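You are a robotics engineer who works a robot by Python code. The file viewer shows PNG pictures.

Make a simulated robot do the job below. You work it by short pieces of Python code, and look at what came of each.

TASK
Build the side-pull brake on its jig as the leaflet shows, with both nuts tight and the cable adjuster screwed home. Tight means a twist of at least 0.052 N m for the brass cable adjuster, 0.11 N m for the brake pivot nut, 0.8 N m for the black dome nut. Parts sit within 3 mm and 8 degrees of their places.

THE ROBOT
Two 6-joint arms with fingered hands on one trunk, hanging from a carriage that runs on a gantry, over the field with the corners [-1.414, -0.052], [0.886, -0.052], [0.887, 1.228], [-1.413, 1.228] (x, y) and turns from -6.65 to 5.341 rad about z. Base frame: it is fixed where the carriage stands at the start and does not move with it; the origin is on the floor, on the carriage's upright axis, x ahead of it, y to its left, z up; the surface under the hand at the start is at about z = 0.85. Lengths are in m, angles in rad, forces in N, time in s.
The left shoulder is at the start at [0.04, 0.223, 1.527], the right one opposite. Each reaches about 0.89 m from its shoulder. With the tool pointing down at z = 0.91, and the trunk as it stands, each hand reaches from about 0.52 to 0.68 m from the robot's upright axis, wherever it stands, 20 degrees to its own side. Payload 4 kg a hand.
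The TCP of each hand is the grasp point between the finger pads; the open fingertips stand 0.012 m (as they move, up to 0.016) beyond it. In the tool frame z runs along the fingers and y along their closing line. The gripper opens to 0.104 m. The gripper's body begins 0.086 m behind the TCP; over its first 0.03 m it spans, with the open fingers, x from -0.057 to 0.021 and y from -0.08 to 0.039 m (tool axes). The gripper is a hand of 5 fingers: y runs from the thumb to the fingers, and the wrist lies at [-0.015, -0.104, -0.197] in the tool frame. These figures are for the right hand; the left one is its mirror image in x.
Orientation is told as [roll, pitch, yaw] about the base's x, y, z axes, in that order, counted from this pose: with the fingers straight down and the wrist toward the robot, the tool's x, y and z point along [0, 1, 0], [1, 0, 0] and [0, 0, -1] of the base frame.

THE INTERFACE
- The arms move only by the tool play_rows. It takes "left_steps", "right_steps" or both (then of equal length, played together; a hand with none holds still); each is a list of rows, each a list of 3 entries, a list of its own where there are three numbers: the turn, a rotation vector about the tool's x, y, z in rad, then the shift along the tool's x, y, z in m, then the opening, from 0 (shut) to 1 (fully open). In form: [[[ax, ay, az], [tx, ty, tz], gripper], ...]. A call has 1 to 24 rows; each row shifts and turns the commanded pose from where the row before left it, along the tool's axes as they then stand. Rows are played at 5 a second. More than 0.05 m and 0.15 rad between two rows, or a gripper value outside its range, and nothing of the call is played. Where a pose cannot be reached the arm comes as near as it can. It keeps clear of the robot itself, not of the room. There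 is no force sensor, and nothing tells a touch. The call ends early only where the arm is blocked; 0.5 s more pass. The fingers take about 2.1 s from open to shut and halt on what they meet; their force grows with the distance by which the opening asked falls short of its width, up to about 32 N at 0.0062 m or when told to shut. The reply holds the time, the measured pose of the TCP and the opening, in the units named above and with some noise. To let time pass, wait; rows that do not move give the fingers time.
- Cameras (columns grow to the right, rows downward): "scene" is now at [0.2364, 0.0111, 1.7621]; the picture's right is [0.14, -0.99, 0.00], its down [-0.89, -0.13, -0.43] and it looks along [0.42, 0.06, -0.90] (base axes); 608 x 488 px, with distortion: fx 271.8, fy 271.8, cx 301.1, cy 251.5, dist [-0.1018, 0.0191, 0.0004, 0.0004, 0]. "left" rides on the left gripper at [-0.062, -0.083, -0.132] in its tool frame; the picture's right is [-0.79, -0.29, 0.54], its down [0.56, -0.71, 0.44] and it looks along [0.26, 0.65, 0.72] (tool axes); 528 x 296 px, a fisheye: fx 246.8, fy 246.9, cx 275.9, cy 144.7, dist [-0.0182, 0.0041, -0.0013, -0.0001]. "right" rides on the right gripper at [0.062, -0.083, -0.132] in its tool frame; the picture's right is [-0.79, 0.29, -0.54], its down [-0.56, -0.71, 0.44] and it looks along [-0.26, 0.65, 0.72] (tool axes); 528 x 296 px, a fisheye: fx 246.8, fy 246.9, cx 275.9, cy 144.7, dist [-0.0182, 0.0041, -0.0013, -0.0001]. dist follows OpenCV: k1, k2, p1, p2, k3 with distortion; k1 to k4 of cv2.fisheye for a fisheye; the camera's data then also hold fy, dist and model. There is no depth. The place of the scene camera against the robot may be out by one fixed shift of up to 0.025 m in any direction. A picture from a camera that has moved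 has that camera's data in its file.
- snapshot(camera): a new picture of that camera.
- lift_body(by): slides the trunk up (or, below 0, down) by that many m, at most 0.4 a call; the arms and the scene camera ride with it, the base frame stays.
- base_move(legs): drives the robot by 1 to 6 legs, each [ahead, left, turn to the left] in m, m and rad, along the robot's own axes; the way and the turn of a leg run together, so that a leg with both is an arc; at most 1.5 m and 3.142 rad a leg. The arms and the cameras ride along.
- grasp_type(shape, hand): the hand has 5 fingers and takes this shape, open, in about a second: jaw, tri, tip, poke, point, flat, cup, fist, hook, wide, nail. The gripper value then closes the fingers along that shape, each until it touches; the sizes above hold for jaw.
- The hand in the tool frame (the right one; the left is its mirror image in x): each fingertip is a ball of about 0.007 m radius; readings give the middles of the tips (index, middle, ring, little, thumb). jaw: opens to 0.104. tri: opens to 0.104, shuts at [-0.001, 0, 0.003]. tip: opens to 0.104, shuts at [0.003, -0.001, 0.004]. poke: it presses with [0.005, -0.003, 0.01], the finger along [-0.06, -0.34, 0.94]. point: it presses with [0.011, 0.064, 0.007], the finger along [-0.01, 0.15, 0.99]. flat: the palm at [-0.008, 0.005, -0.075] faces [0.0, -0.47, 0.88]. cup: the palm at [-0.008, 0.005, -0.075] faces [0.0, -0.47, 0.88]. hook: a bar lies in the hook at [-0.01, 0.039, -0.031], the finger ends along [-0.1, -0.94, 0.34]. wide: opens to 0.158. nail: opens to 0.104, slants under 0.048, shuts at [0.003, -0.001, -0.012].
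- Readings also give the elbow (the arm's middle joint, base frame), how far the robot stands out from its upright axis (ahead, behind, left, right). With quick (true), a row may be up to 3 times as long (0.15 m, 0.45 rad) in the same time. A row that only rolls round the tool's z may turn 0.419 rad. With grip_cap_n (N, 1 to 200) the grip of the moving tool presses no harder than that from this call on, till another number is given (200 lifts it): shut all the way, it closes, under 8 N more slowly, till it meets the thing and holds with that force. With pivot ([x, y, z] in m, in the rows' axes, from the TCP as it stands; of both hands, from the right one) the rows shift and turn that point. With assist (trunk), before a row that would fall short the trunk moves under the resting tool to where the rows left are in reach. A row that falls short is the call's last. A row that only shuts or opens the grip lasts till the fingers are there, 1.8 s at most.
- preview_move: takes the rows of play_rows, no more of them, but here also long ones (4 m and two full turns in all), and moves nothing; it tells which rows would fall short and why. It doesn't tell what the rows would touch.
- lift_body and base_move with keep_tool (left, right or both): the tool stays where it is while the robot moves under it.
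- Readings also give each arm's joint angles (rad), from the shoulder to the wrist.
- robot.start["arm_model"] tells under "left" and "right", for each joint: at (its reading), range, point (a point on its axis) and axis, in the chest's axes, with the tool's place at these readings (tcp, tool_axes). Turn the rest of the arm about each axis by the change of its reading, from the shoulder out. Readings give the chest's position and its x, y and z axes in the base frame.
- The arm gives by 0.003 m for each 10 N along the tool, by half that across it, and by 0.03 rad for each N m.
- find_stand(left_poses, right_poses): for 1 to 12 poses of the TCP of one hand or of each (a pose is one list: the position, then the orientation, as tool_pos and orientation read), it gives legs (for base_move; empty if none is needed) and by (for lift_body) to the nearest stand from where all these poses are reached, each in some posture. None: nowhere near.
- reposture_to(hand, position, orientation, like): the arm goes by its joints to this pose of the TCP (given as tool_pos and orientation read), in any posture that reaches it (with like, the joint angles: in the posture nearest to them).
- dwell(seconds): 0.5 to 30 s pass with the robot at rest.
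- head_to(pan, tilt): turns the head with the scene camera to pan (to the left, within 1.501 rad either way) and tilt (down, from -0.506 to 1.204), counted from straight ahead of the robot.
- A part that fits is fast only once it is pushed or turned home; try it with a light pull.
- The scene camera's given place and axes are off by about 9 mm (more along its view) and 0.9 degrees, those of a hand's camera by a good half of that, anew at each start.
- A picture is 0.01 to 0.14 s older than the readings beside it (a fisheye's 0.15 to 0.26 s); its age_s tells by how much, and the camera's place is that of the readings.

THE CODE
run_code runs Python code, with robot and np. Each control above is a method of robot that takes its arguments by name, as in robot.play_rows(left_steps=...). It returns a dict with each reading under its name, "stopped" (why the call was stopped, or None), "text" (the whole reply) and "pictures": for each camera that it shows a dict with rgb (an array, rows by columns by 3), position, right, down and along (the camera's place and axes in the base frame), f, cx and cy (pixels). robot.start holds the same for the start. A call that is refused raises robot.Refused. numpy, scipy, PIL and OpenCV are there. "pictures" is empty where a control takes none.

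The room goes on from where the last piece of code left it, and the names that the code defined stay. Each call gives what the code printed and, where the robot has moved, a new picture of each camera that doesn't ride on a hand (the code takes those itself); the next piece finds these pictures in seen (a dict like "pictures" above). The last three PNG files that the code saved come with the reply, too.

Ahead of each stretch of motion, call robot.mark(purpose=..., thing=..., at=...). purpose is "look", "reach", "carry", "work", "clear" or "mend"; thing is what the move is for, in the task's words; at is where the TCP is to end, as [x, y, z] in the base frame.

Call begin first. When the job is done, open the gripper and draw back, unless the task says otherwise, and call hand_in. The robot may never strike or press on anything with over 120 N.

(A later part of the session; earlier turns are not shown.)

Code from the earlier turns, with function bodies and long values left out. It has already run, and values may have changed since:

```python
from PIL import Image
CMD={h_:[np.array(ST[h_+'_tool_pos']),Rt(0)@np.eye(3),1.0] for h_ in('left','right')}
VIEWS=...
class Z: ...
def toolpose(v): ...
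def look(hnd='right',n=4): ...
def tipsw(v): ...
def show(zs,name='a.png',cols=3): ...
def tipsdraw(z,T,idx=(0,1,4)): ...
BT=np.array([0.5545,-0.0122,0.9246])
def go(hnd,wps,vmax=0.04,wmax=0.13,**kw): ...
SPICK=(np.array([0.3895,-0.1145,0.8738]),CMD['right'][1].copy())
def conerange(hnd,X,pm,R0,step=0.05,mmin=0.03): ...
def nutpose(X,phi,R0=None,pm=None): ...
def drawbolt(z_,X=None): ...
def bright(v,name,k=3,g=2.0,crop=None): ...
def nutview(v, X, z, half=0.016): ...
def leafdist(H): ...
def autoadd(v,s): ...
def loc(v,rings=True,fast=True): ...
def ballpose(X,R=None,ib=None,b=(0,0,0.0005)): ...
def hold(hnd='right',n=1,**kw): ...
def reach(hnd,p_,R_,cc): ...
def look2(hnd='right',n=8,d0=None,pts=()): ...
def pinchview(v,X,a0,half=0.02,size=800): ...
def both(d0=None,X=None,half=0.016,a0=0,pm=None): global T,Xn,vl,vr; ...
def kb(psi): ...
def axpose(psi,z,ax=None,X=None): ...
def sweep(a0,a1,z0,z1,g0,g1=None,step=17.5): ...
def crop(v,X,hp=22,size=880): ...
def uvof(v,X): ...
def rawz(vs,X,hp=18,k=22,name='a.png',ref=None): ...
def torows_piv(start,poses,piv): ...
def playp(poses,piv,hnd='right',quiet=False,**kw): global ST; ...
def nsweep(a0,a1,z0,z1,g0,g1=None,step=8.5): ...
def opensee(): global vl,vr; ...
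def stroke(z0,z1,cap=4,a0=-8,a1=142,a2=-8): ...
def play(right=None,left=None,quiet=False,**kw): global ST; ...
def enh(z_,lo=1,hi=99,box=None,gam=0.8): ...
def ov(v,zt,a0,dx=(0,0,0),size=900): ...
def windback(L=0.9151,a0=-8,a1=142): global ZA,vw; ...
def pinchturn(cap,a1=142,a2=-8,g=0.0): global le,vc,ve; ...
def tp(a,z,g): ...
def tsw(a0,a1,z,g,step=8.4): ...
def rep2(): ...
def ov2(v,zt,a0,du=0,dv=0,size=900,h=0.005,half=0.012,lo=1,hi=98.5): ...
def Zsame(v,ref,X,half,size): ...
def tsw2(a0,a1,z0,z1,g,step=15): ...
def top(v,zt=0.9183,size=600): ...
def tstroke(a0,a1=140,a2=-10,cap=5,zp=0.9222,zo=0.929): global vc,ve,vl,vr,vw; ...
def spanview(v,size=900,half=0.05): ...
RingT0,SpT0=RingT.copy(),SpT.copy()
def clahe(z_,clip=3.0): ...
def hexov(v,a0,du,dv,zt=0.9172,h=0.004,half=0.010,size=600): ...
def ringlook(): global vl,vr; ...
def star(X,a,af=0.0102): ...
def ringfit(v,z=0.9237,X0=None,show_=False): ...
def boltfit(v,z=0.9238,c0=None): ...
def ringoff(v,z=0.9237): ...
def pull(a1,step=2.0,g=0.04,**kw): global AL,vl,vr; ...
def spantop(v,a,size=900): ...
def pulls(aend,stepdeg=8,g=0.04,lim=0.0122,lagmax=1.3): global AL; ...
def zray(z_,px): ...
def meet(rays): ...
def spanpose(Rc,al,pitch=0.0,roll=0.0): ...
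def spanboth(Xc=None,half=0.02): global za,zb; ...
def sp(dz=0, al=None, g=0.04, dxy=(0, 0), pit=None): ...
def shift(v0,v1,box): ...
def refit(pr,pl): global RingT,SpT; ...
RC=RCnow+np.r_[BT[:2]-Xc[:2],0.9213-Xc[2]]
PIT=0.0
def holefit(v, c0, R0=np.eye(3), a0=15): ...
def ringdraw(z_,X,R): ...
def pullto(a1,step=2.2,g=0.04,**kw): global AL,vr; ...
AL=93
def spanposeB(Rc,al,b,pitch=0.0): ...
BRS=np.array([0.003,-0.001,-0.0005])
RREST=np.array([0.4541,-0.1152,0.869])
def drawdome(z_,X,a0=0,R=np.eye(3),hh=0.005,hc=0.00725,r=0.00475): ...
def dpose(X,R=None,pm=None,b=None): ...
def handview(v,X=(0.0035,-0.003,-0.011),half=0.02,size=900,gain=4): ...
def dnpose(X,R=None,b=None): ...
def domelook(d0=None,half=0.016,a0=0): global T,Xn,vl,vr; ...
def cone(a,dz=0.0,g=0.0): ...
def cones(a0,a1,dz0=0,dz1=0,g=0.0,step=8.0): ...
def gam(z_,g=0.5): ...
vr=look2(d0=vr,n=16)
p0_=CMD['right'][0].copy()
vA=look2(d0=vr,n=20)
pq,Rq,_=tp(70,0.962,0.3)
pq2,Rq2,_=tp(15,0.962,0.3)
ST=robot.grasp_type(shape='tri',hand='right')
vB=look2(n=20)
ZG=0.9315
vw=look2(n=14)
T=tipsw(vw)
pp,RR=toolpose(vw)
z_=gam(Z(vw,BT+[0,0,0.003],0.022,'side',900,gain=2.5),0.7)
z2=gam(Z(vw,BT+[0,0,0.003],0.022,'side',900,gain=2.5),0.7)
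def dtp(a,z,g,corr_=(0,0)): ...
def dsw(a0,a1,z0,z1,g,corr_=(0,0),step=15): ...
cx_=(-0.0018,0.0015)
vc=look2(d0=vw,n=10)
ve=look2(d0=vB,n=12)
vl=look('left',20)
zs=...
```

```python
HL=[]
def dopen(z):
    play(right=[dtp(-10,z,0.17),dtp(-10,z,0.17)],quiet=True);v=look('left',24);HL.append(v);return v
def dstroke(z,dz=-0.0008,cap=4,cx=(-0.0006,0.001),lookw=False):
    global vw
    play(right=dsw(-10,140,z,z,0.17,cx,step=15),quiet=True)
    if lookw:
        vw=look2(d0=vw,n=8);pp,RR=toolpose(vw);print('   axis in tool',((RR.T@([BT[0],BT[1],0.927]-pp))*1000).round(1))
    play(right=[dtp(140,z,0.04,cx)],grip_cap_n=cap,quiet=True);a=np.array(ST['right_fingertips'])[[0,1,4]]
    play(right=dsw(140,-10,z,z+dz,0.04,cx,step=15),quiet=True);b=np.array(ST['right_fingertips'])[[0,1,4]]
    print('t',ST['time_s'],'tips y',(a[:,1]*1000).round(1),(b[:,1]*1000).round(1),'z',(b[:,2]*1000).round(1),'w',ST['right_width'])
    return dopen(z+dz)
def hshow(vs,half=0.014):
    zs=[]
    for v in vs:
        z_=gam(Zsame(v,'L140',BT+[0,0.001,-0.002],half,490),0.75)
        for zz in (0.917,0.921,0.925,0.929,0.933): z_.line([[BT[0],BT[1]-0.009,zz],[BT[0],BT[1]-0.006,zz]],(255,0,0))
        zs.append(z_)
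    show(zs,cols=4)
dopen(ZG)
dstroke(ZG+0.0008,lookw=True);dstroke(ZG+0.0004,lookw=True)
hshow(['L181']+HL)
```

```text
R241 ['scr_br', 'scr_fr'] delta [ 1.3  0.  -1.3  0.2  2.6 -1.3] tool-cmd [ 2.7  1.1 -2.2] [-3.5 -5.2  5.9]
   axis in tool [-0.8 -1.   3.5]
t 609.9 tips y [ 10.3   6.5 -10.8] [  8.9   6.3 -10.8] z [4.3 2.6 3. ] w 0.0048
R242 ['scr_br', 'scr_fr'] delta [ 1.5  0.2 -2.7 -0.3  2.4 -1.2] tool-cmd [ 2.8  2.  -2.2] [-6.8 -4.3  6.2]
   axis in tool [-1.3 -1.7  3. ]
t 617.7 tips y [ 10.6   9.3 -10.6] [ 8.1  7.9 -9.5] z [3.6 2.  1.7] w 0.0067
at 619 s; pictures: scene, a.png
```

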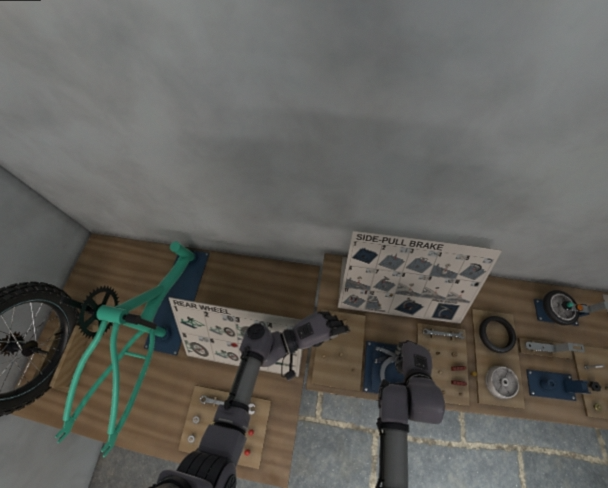

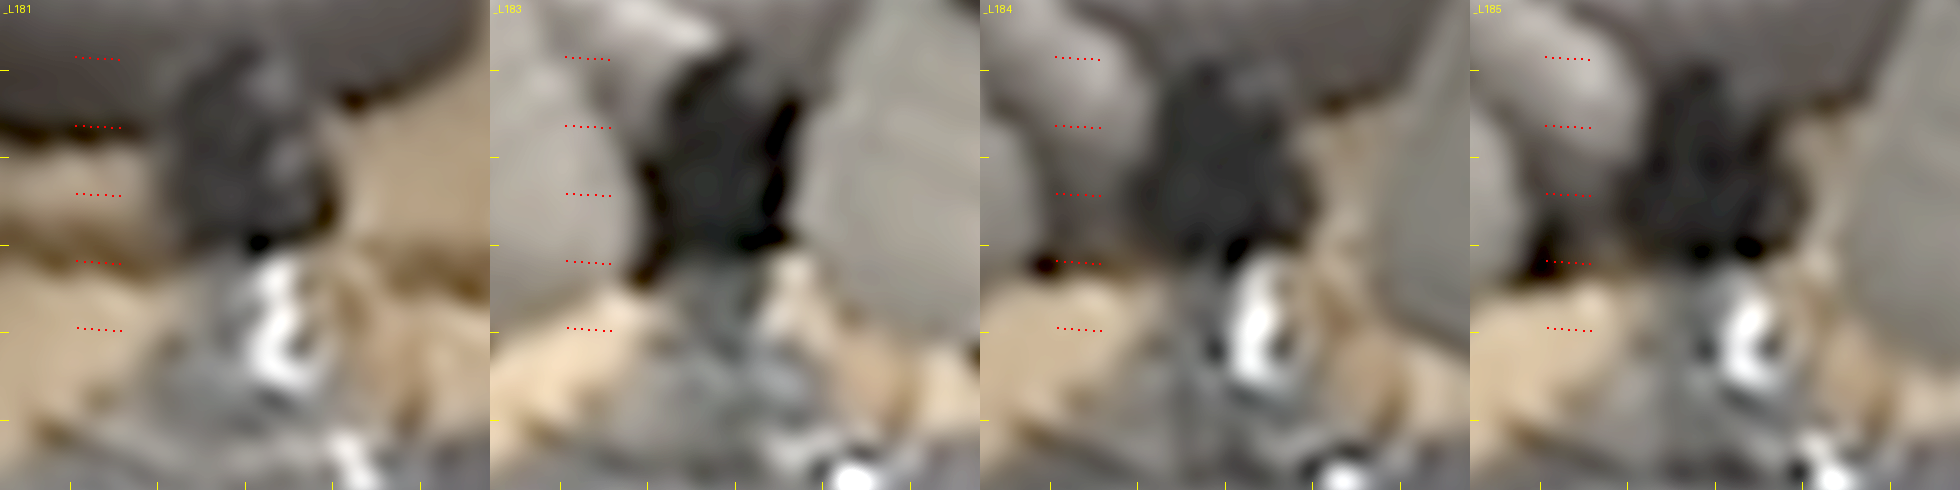

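```python
def dopen(z):
    play(right=[dtp(-10,z,0.17)],quiet=True);v=look('left',20);HL.append(v);return v
zc=ZG
for i in range(5):
    zc-=0.0004;dstroke(zc+0.0004,cx=(-0.0018,0.0007))
hshow(['L181']+HL[-7:])
```

```text
t 625.9 tips y [ 10.3   8.7 -10.3] [  8.5   8.  -11.3] z [4.6 2.8 2.1] w 0.0065
t 633.7 tips y [  8.9   7.9 -10.9] [  9.1   7.9 -12.5] z [3.3 4.8 2.9] w 0.0046
t 641.0 tips y [ 10.6   9.9 -10.5] [  8.8   9.  -10.5] z [4.3 3.5 2.4] w 0.0034
t 648.2 tips y [ 10.   10.4 -10.5] [ 7.9  8.6 -8.5] z [3.9 3.3 2.4] w 0.006
t 655.8 tips y [ 10.6   8.9 -11.5] [  9.1   8.9 -11.5] z [2.4 4.3 2.4] w 0.0038
at 657 s; pictures: scene, a.png
```

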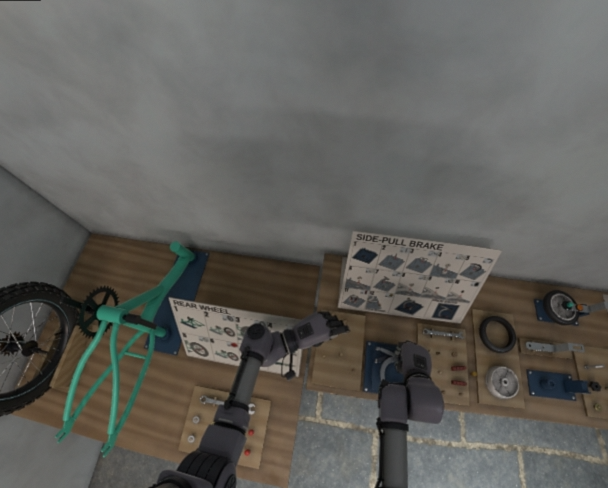

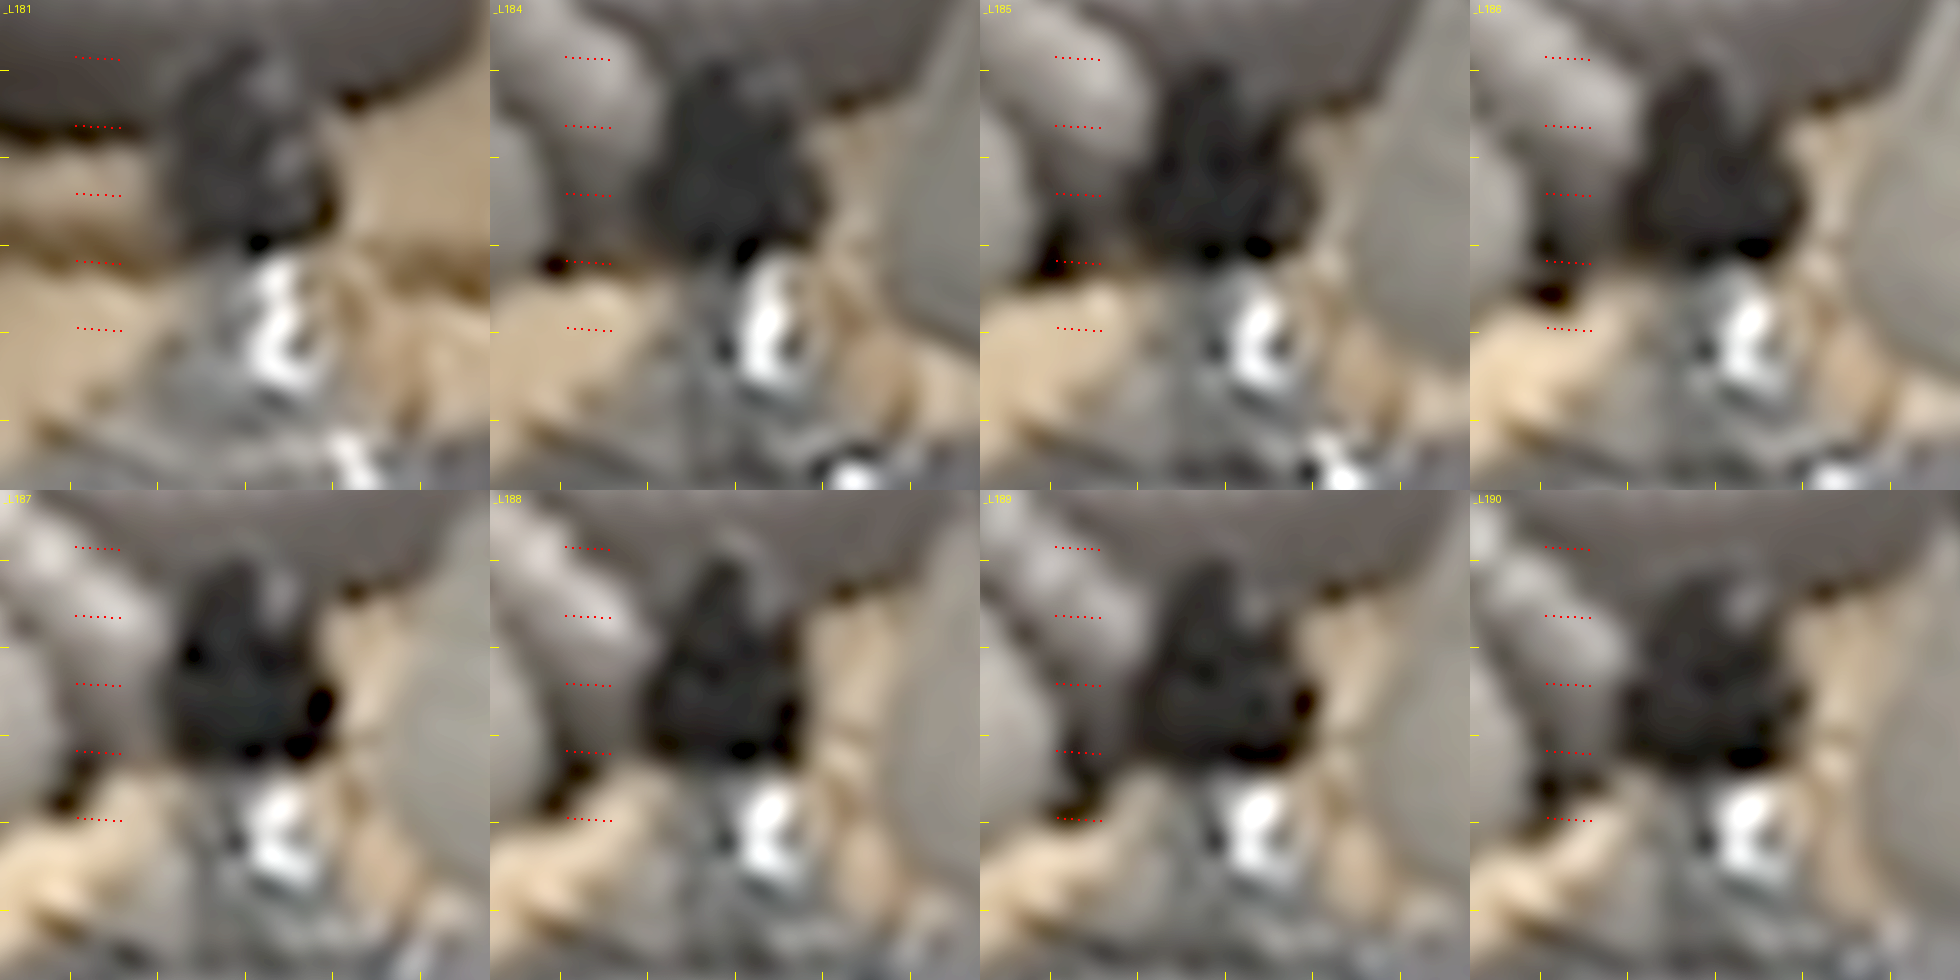

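```python
zc=0.9315;cx=(-0.0018,0.0007)
play(right=dsw(-10,140,0.9295,zc,0.17,cx,step=15),quiet=True)
play(right=[dtp(140,zc,0.04,cx)],grip_cap_n=5,quiet=True)
vs=[look2(d0='R238',n=10)];print((np.array(ST['right_fingertips'])[[0,1,4]]*1000).round(1).tolist())
for a0_,a1_ in[(140,110),(110,65),(65,-10)]:
    play(right=dsw(a0_,a1_,zc,zc,0.04,cx,step=15),quiet=True);vs.append(look2(n=10));print((np.array(ST['right_fingertips'])[[0,1,4]]*1000).round(1).tolist())
vl=look('left',20)
dopen(zc);vs.append(look2(n=10))
zs=[gam(handview(v,X=(-0.002,0,0.003),half=0.012,size=650,gain=3),0.6) for v in vs]+[gam(Zsame(vl,'L140',BT+[0,0.001,-0.002],0.014,650),0.75)]
show(zs,cols=3)
```

```text
R243 ['scr_br', 'scr_fr'] delta [ 0.3  0.4  0.1 -0.4  1.5 -2.3] tool-cmd [ 2.4  1.1 -2.9] [-2.6 -1.1 -4.3]
[[6.3, 9.9, 3.5], [-9.7, 8.6, 3.0], [1.2, -9.7, 2.1]]
R244 ['scr_fr'] delta [ 0.1  1.3  0.4 -2.7  0.4 -0.4] tool-cmd [-0.3  0.  -1.4] [-4.2  3.9 -0. ]
[[6.3, 9.9, 3.5], [-10.8, 8.2, 3.3], [-0.9, -9.6, 2.5]]
R245 ['scr_br', 'scr_fl', 'scr_fr'] delta [ 0.6  0.7  3.7 -0.9  1.3 -0.8] tool-cmd [ 3.   1.3 -2.7] [-1.2 -6.2  6.7]
[[5.9, 8.6, 3.7], [-10.8, 8.2, 3.3], [-1.1, -9.2, 2.1]]
R246 ['scr_bl'] delta [ 0.3 -0.1  0.1  0.3  0.4 -0.2] tool-cmd [ 6.3  1.  -2.6] [-3.4 -2.1  6.3]
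[[6.2, 9.9, 2.9], [-10.8, 8.2, 3.3], [-0.6, -8.6, 1.9]]
R247 ['scr_bl'] delta [-0.3  0.4 -0.2 -0.9 -0.4  0.2] tool-cmd [ 4.9 -1.2 -2. ] [-5.8  1.7  7.8]
at 666 s; pictures: scene, a.png
```

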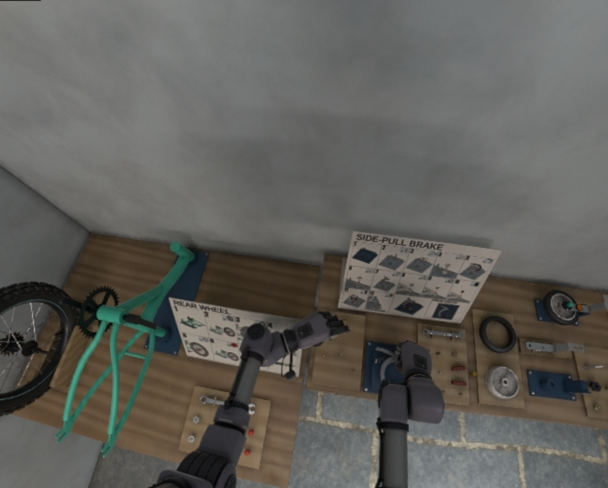

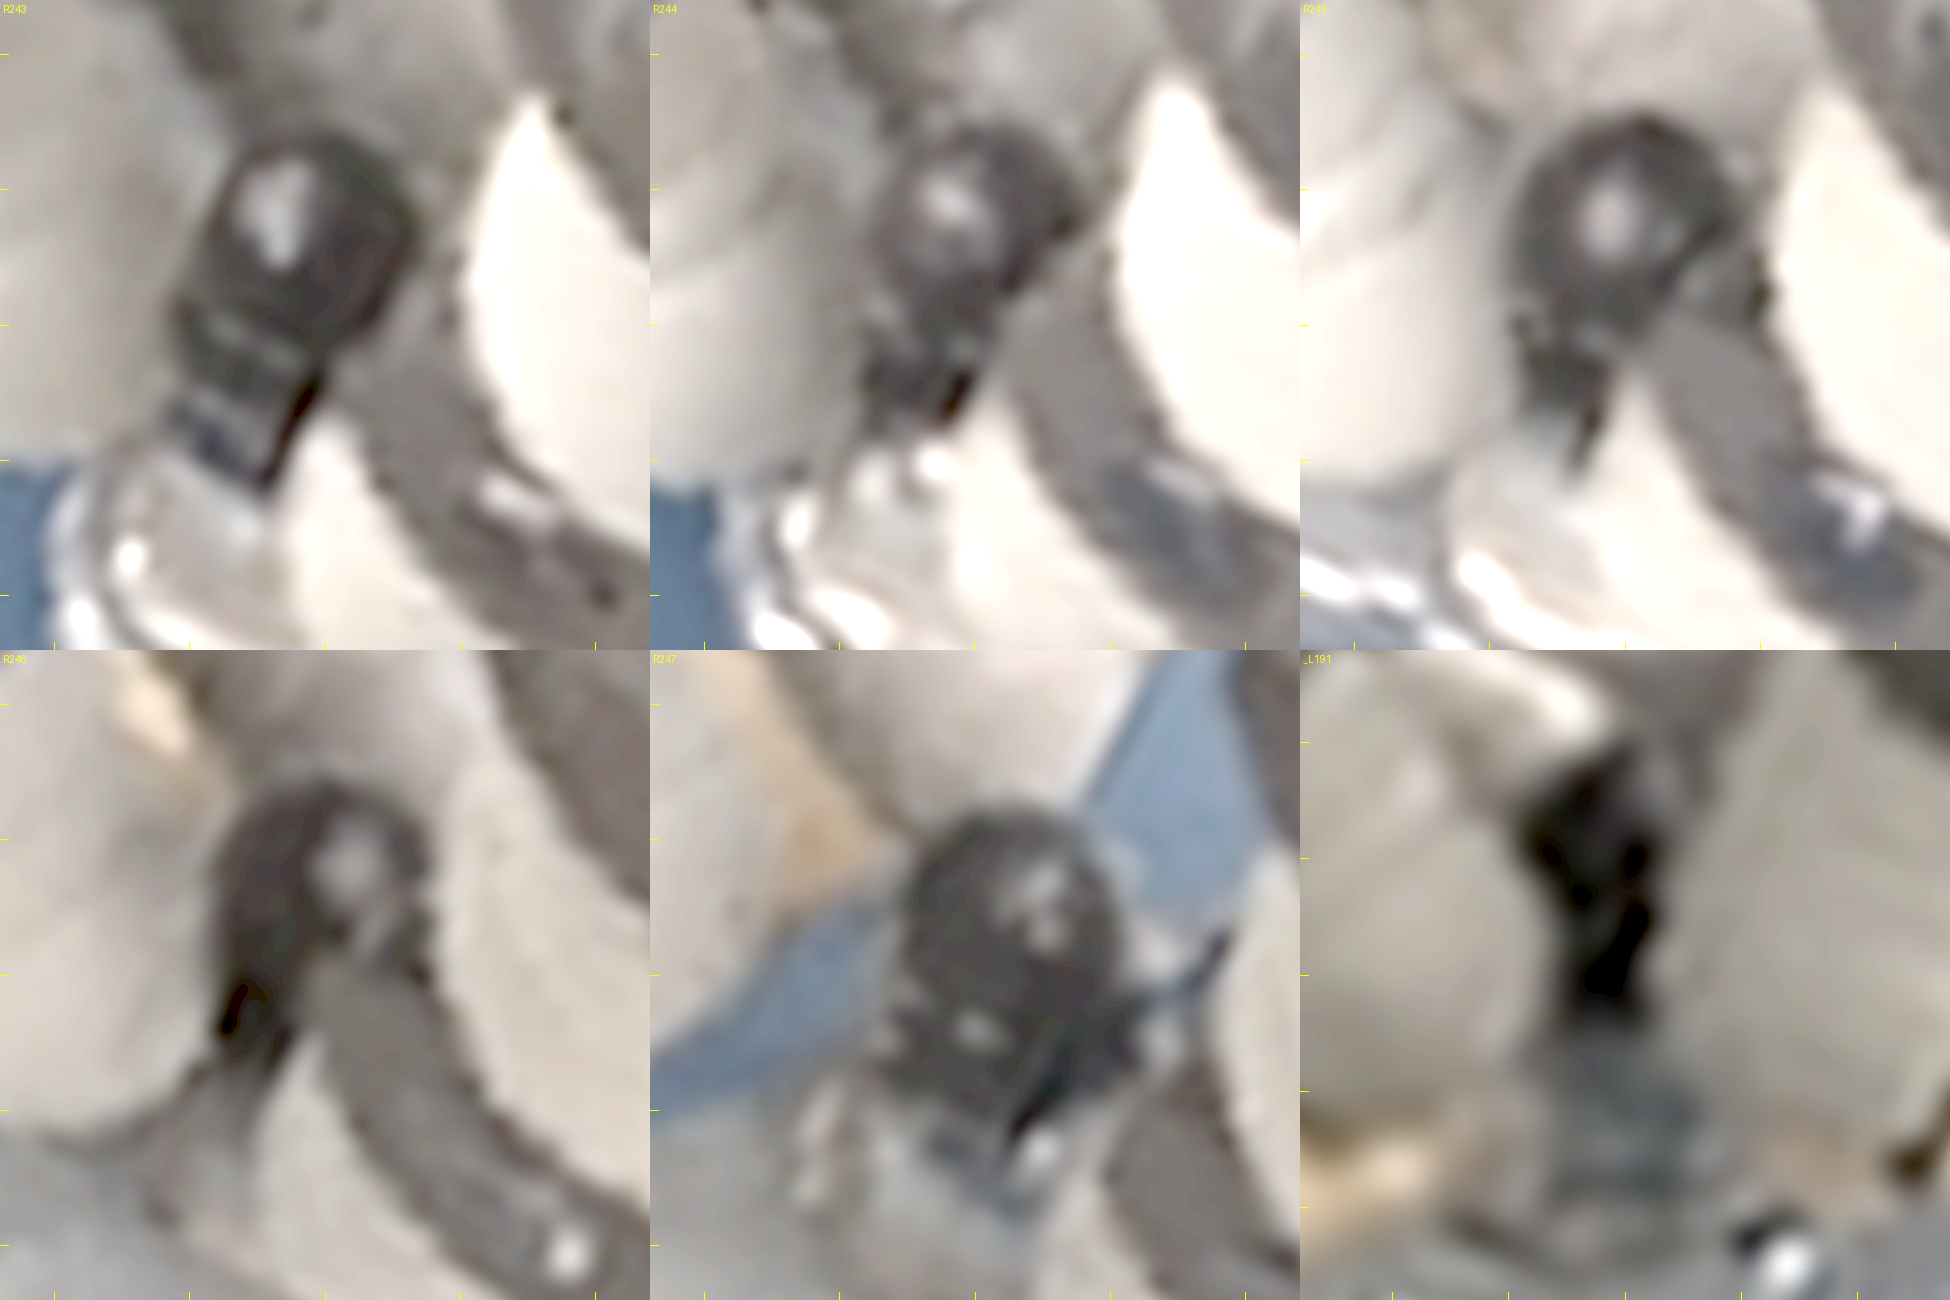

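```python
for i in range(4):
    zc-=0.0003;dstroke(zc,dz=-0.0003,cap=5,cx=cx)
hshow(['L181','L190']+HL[-6:])
```

```text
t 672.4 tips y [  8.1   8.3 -12.4] [  6.7   8.  -10.9] z [3.7 4.3 3.5] w 0.0047
t 680.3 tips y [  9.9   7.8 -10.9] [  9.9   7.  -10.9] z [4.7 2.8 2.8] w 0.0039
t 687.9 tips y [  8.9  10.3 -10.7] [ 8.6  9.2 -9.4] z [4.3 2.5 2.1] w 0.0049
t 696.3 tips y [10.1  9.8 -9.4] [10.1  9.1 -9.3] z [2.7 2.7 3.7] w 0.0068
at 698 s; pictures: scene, a.png
```

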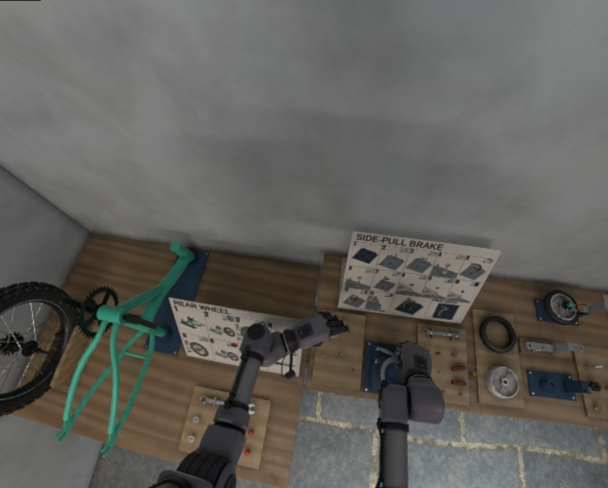

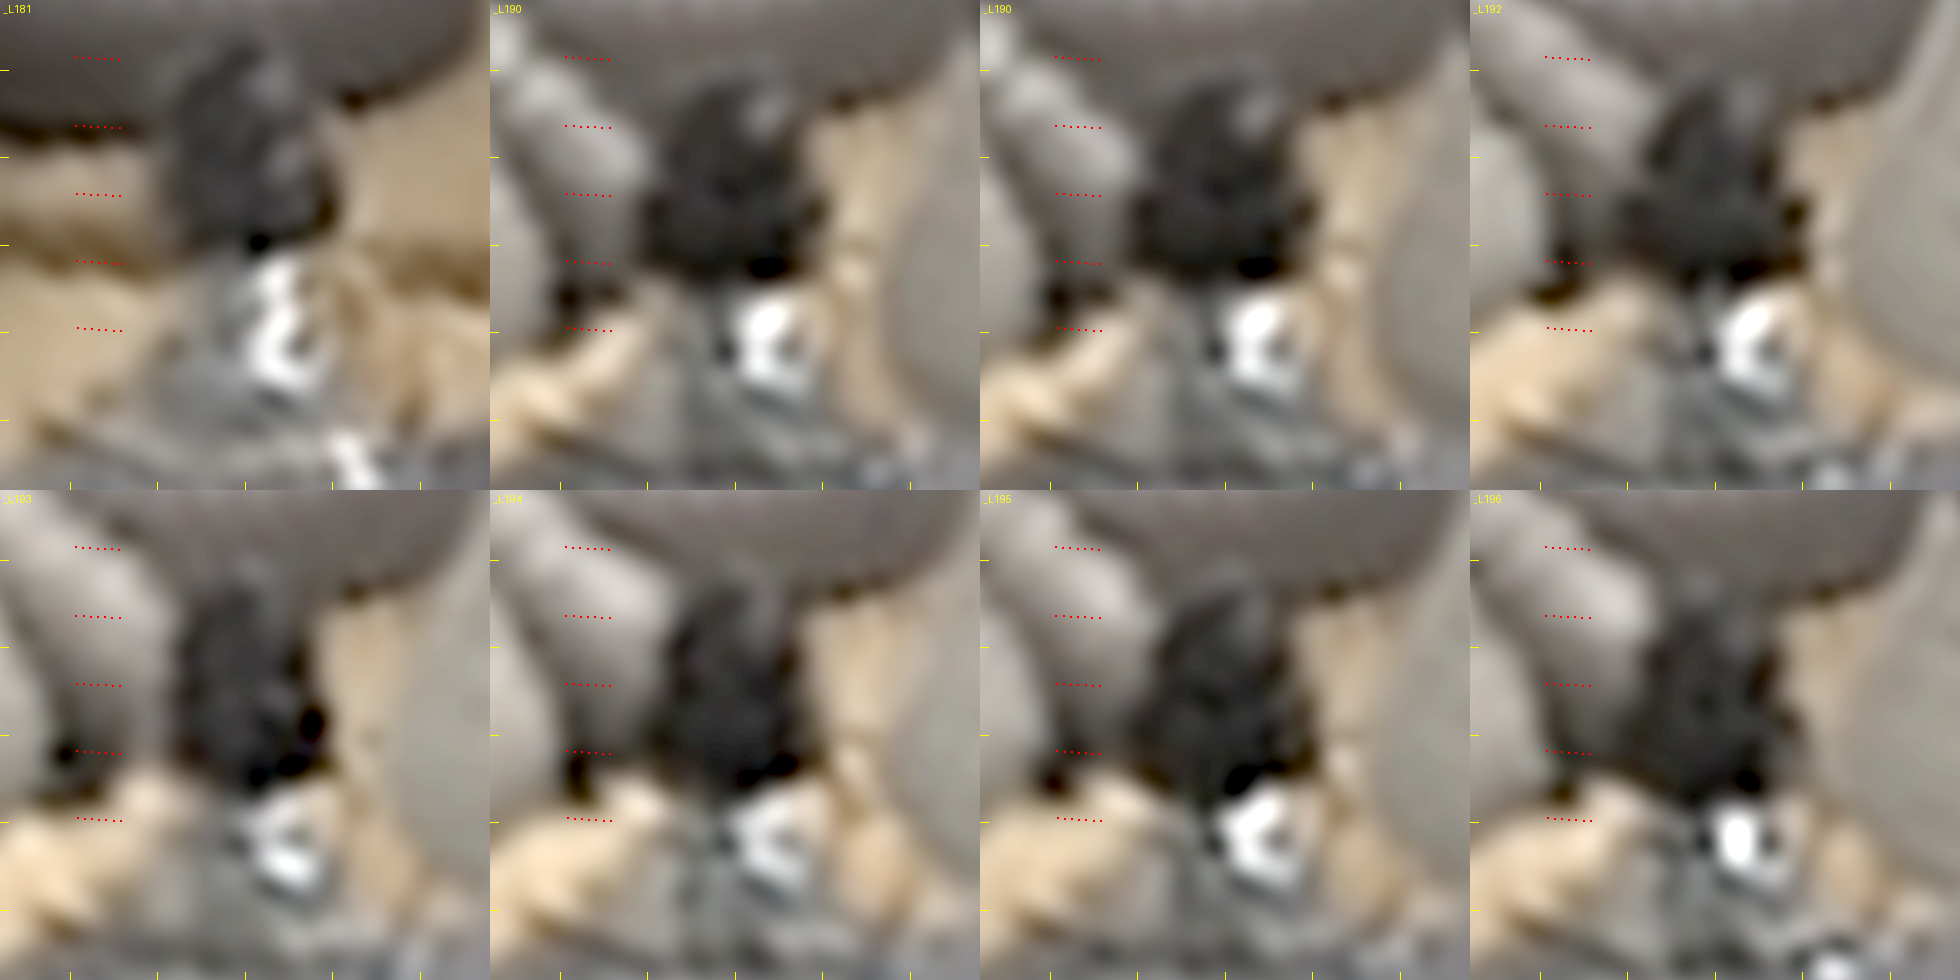

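```python
for i in range(6):
    zc-=0.00038;dstroke(zc,dz=-0.0003,cap=5,cx=cx)
hshow(['L181']+HL[-7:])
```

```text
t 704.8 tips y [  9.6   9.1 -10.2] [ 9.6  9.8 -9.1] z [4.2 4.  2.8] w 0.0051
t 713.2 tips y [ 10.1  10.4 -11.8] [ 6.8 10.2 -8.8] z [3.5 3.2 2.6] w 0.0063
t 721.7 tips y [  9.1   8.7 -11.9] [ 8.5  8.5 -9.7] z [2.6 3.9 3. ] w 0.006
t 731.2 tips y [  9.4   7.5 -10.3] [  8.2   9.4 -10.1] z [3.9 4.3 2.8] w 0.0027
t 739.8 tips y [ 9.3  9.7 -9.2] [  9.3   9.9 -11.9] z [4.5 3.8 2.6] w 0.0034
t 747.1 tips y [  9.6  10.  -11.4] [ 6.5 10.5 -8.1] z [3.5 4.4 1.8] w 0.0054
at 749 s; pictures: scene, a.png
```

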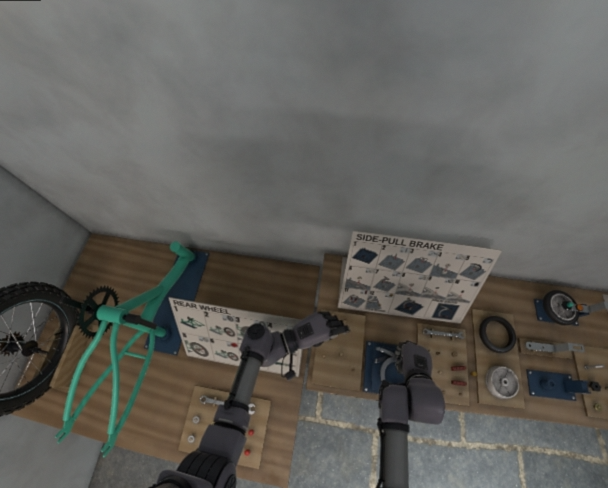

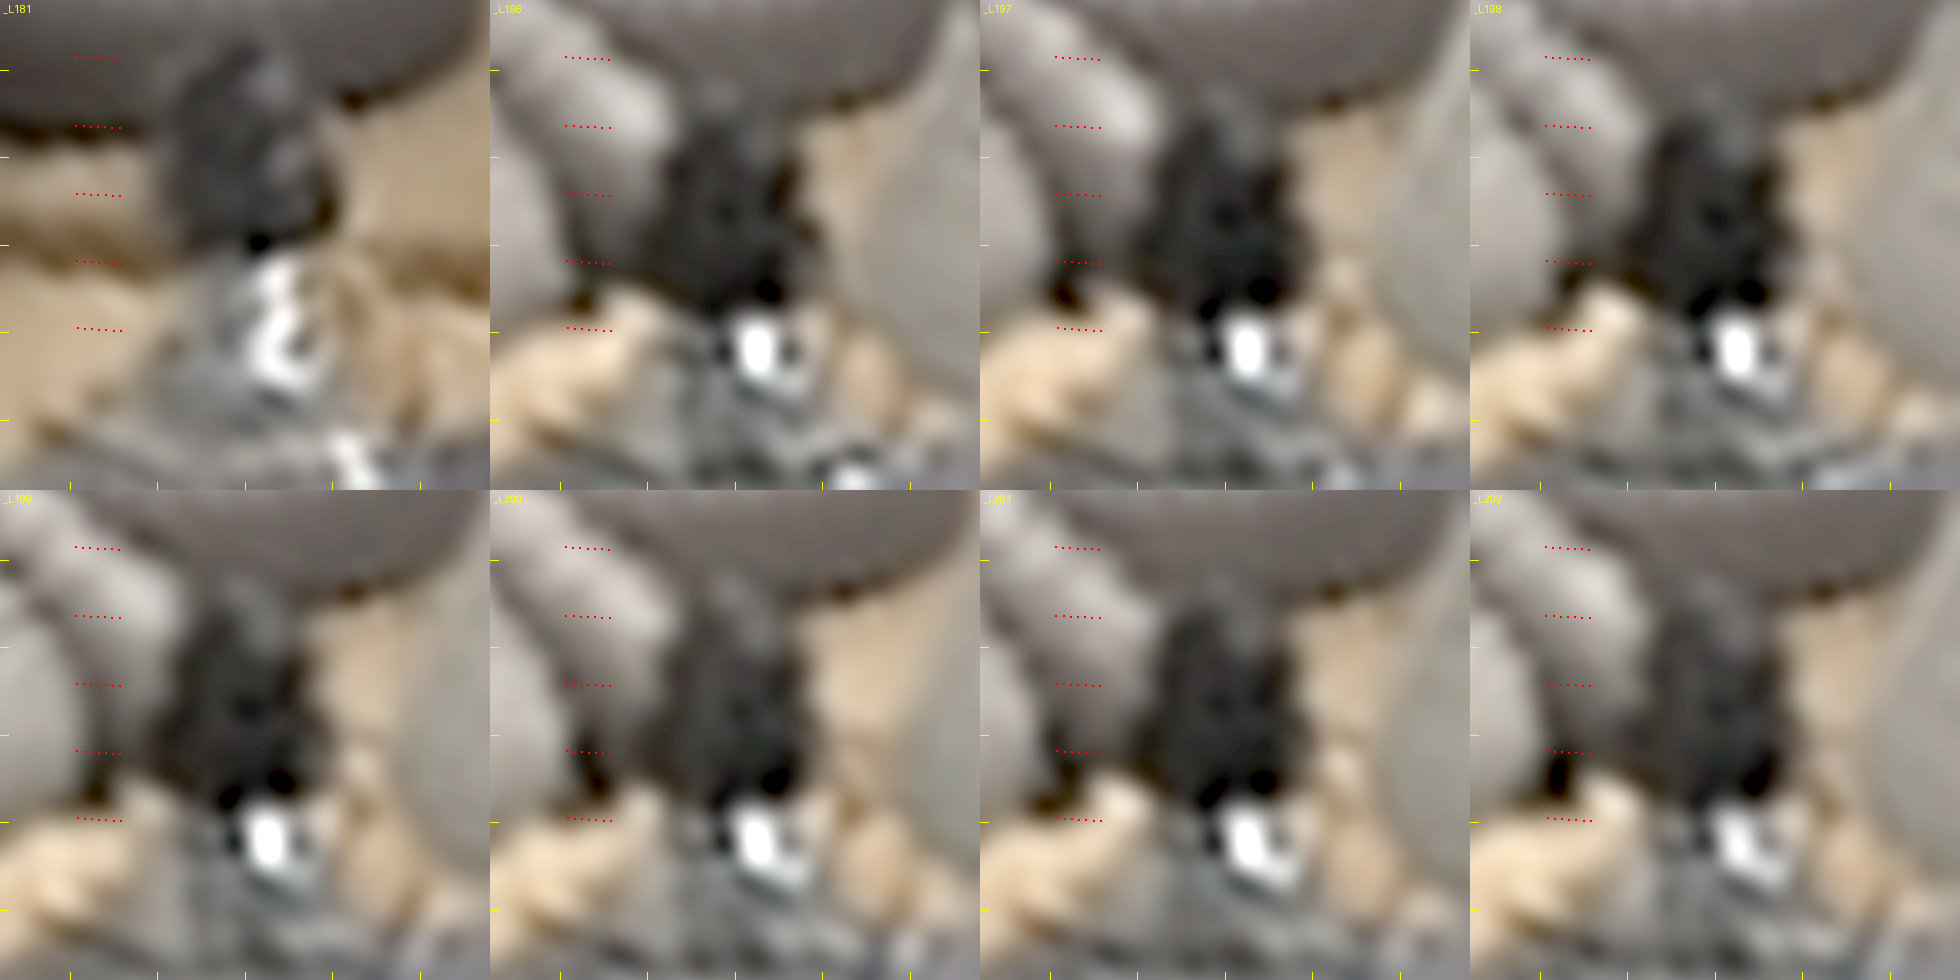

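```python
for v in ['R219','R220','R180']:print(v,VIEWS[v][1]['cmd'][0])
a=VIEWS['R220'][1]['rgb'];im=Image.fromarray(np.clip(a.astype(float)*1.8,0,255).astype(np.uint8))
im.crop((120,0,300,110)).resize((1800,1100),Image.LANCZOS).save('a.png')
a=VIEWS['L169'][1]['rgb'];im=Image.fromarray(np.clip(a.astype(float)*1.8,0,255).astype(np.uint8))
im.crop((240,100,400,240)).resize((1600,1400),Image.LANCZOS).save('b.png')
```

```text
R219 [ 0.3872 -0.1135  0.8852]
R220 [ 0.386  -0.1118  0.9002]
R180 [ 0.3895 -0.1125  0.8958]
at 749 s; pictures: a.png, b.png
```

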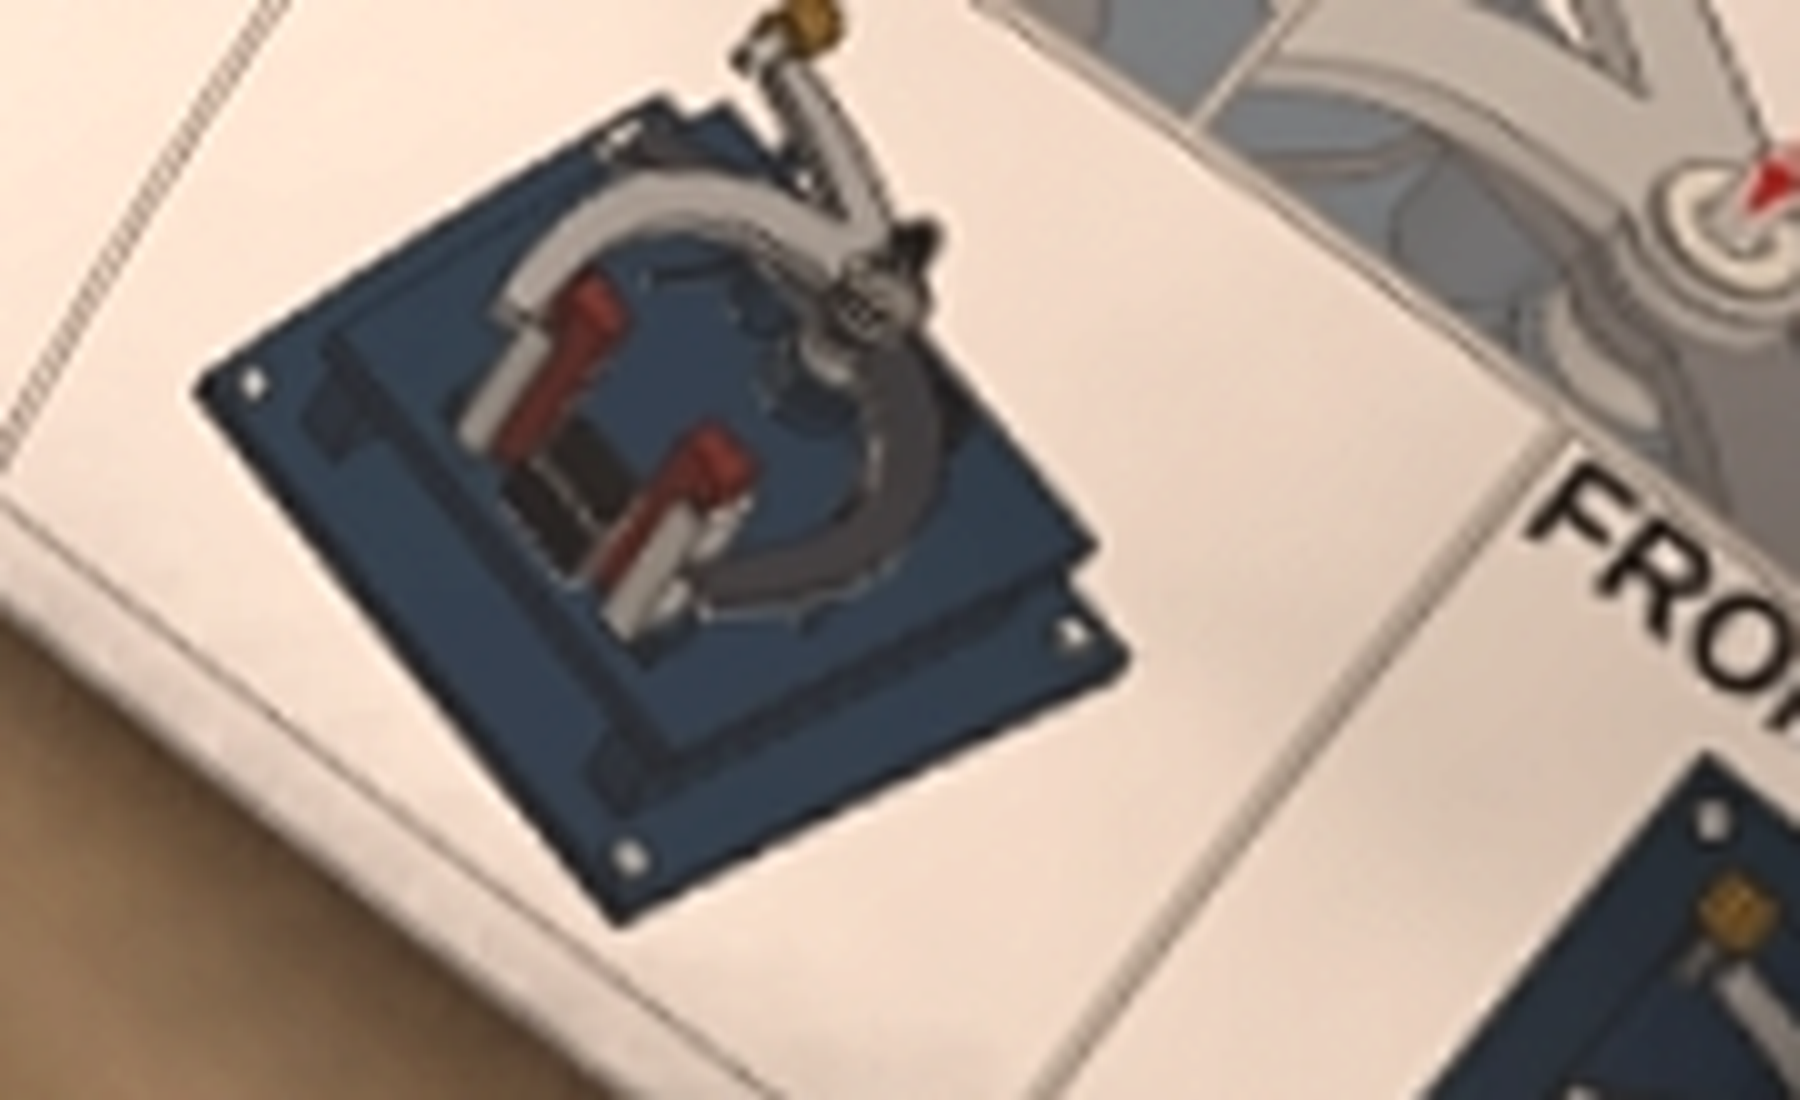

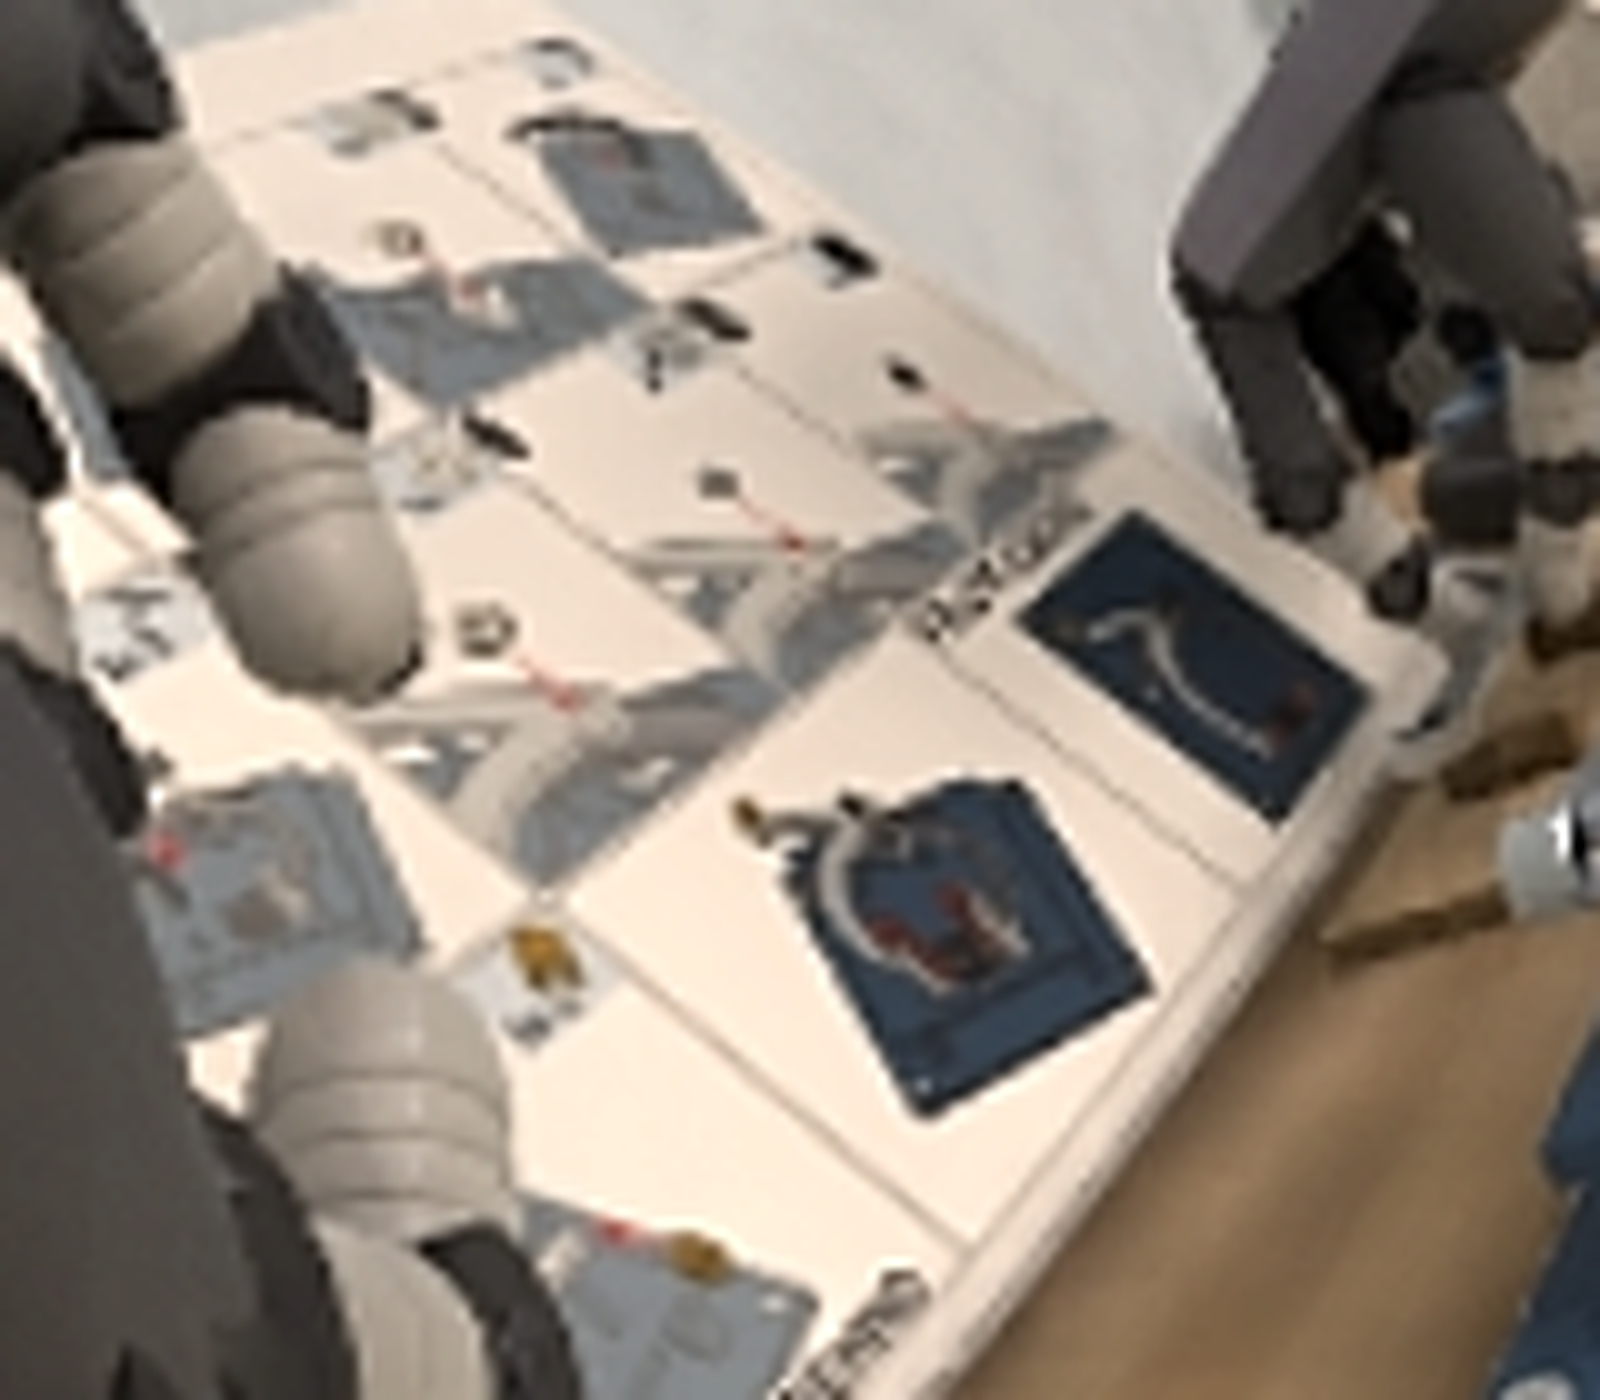

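```python
robot.mark(purpose='clear',thing='black dome nut',at=tp(-5,0.955,0.2)[0].tolist())
go('right',[tp(-8,0.9405,0.24)+(0.005,),tp(-5,0.955,0.24)+(0.008,),(None,None,None),(None,None,None)],quiet=True)
vC=look2(n=30);vl=look('left',30)
print(RingT0,SpT0,SPICK,RREST,BRS,RC,AL,PIT)
zs=[gam(Z(vC,[BT[0],BT[1],0.922],0.012,'side',650,gain=3),0.6),gam(Z(vC,[BT[0],BT[1],0.9245],0.012,'top',650,gain=3),0.6),gam(Zsame(vl,'L140',BT+[0,0.001,-0.002],0.012,650),0.7)]
show(zs,cols=3)
```

```text
R248 ['scr_bl', 'scr_fl'] delta [-0.6  0.1 -0.1 -0.1 -1.4 -0.8] tool-cmd [ 4.4 -0.5  0.6] [-8.2 -0.7  5.2]
[ 0.0649 -0.0011  0.0047] [[ 0.9999 -0.0096 -0.0068]
 [-0.0093 -0.999   0.0444]
 [-0.0073 -0.0443 -0.999 ]] (array([ 0.3895, -0.1145,  0.8738]), array([[ 0.9999, -0.0093, -0.0073],
       [-0.0096, -0.999 , -0.0443],
       [-0.0068,  0.0444, -0.999 ]])) [ 0.4541 -0.1152  0.869 ] [ 0.003  -0.001  -0.0005] [ 0.5537 -0.014   0.9352] 93 0.0
at 750 s; pictures: scene, a.png
```

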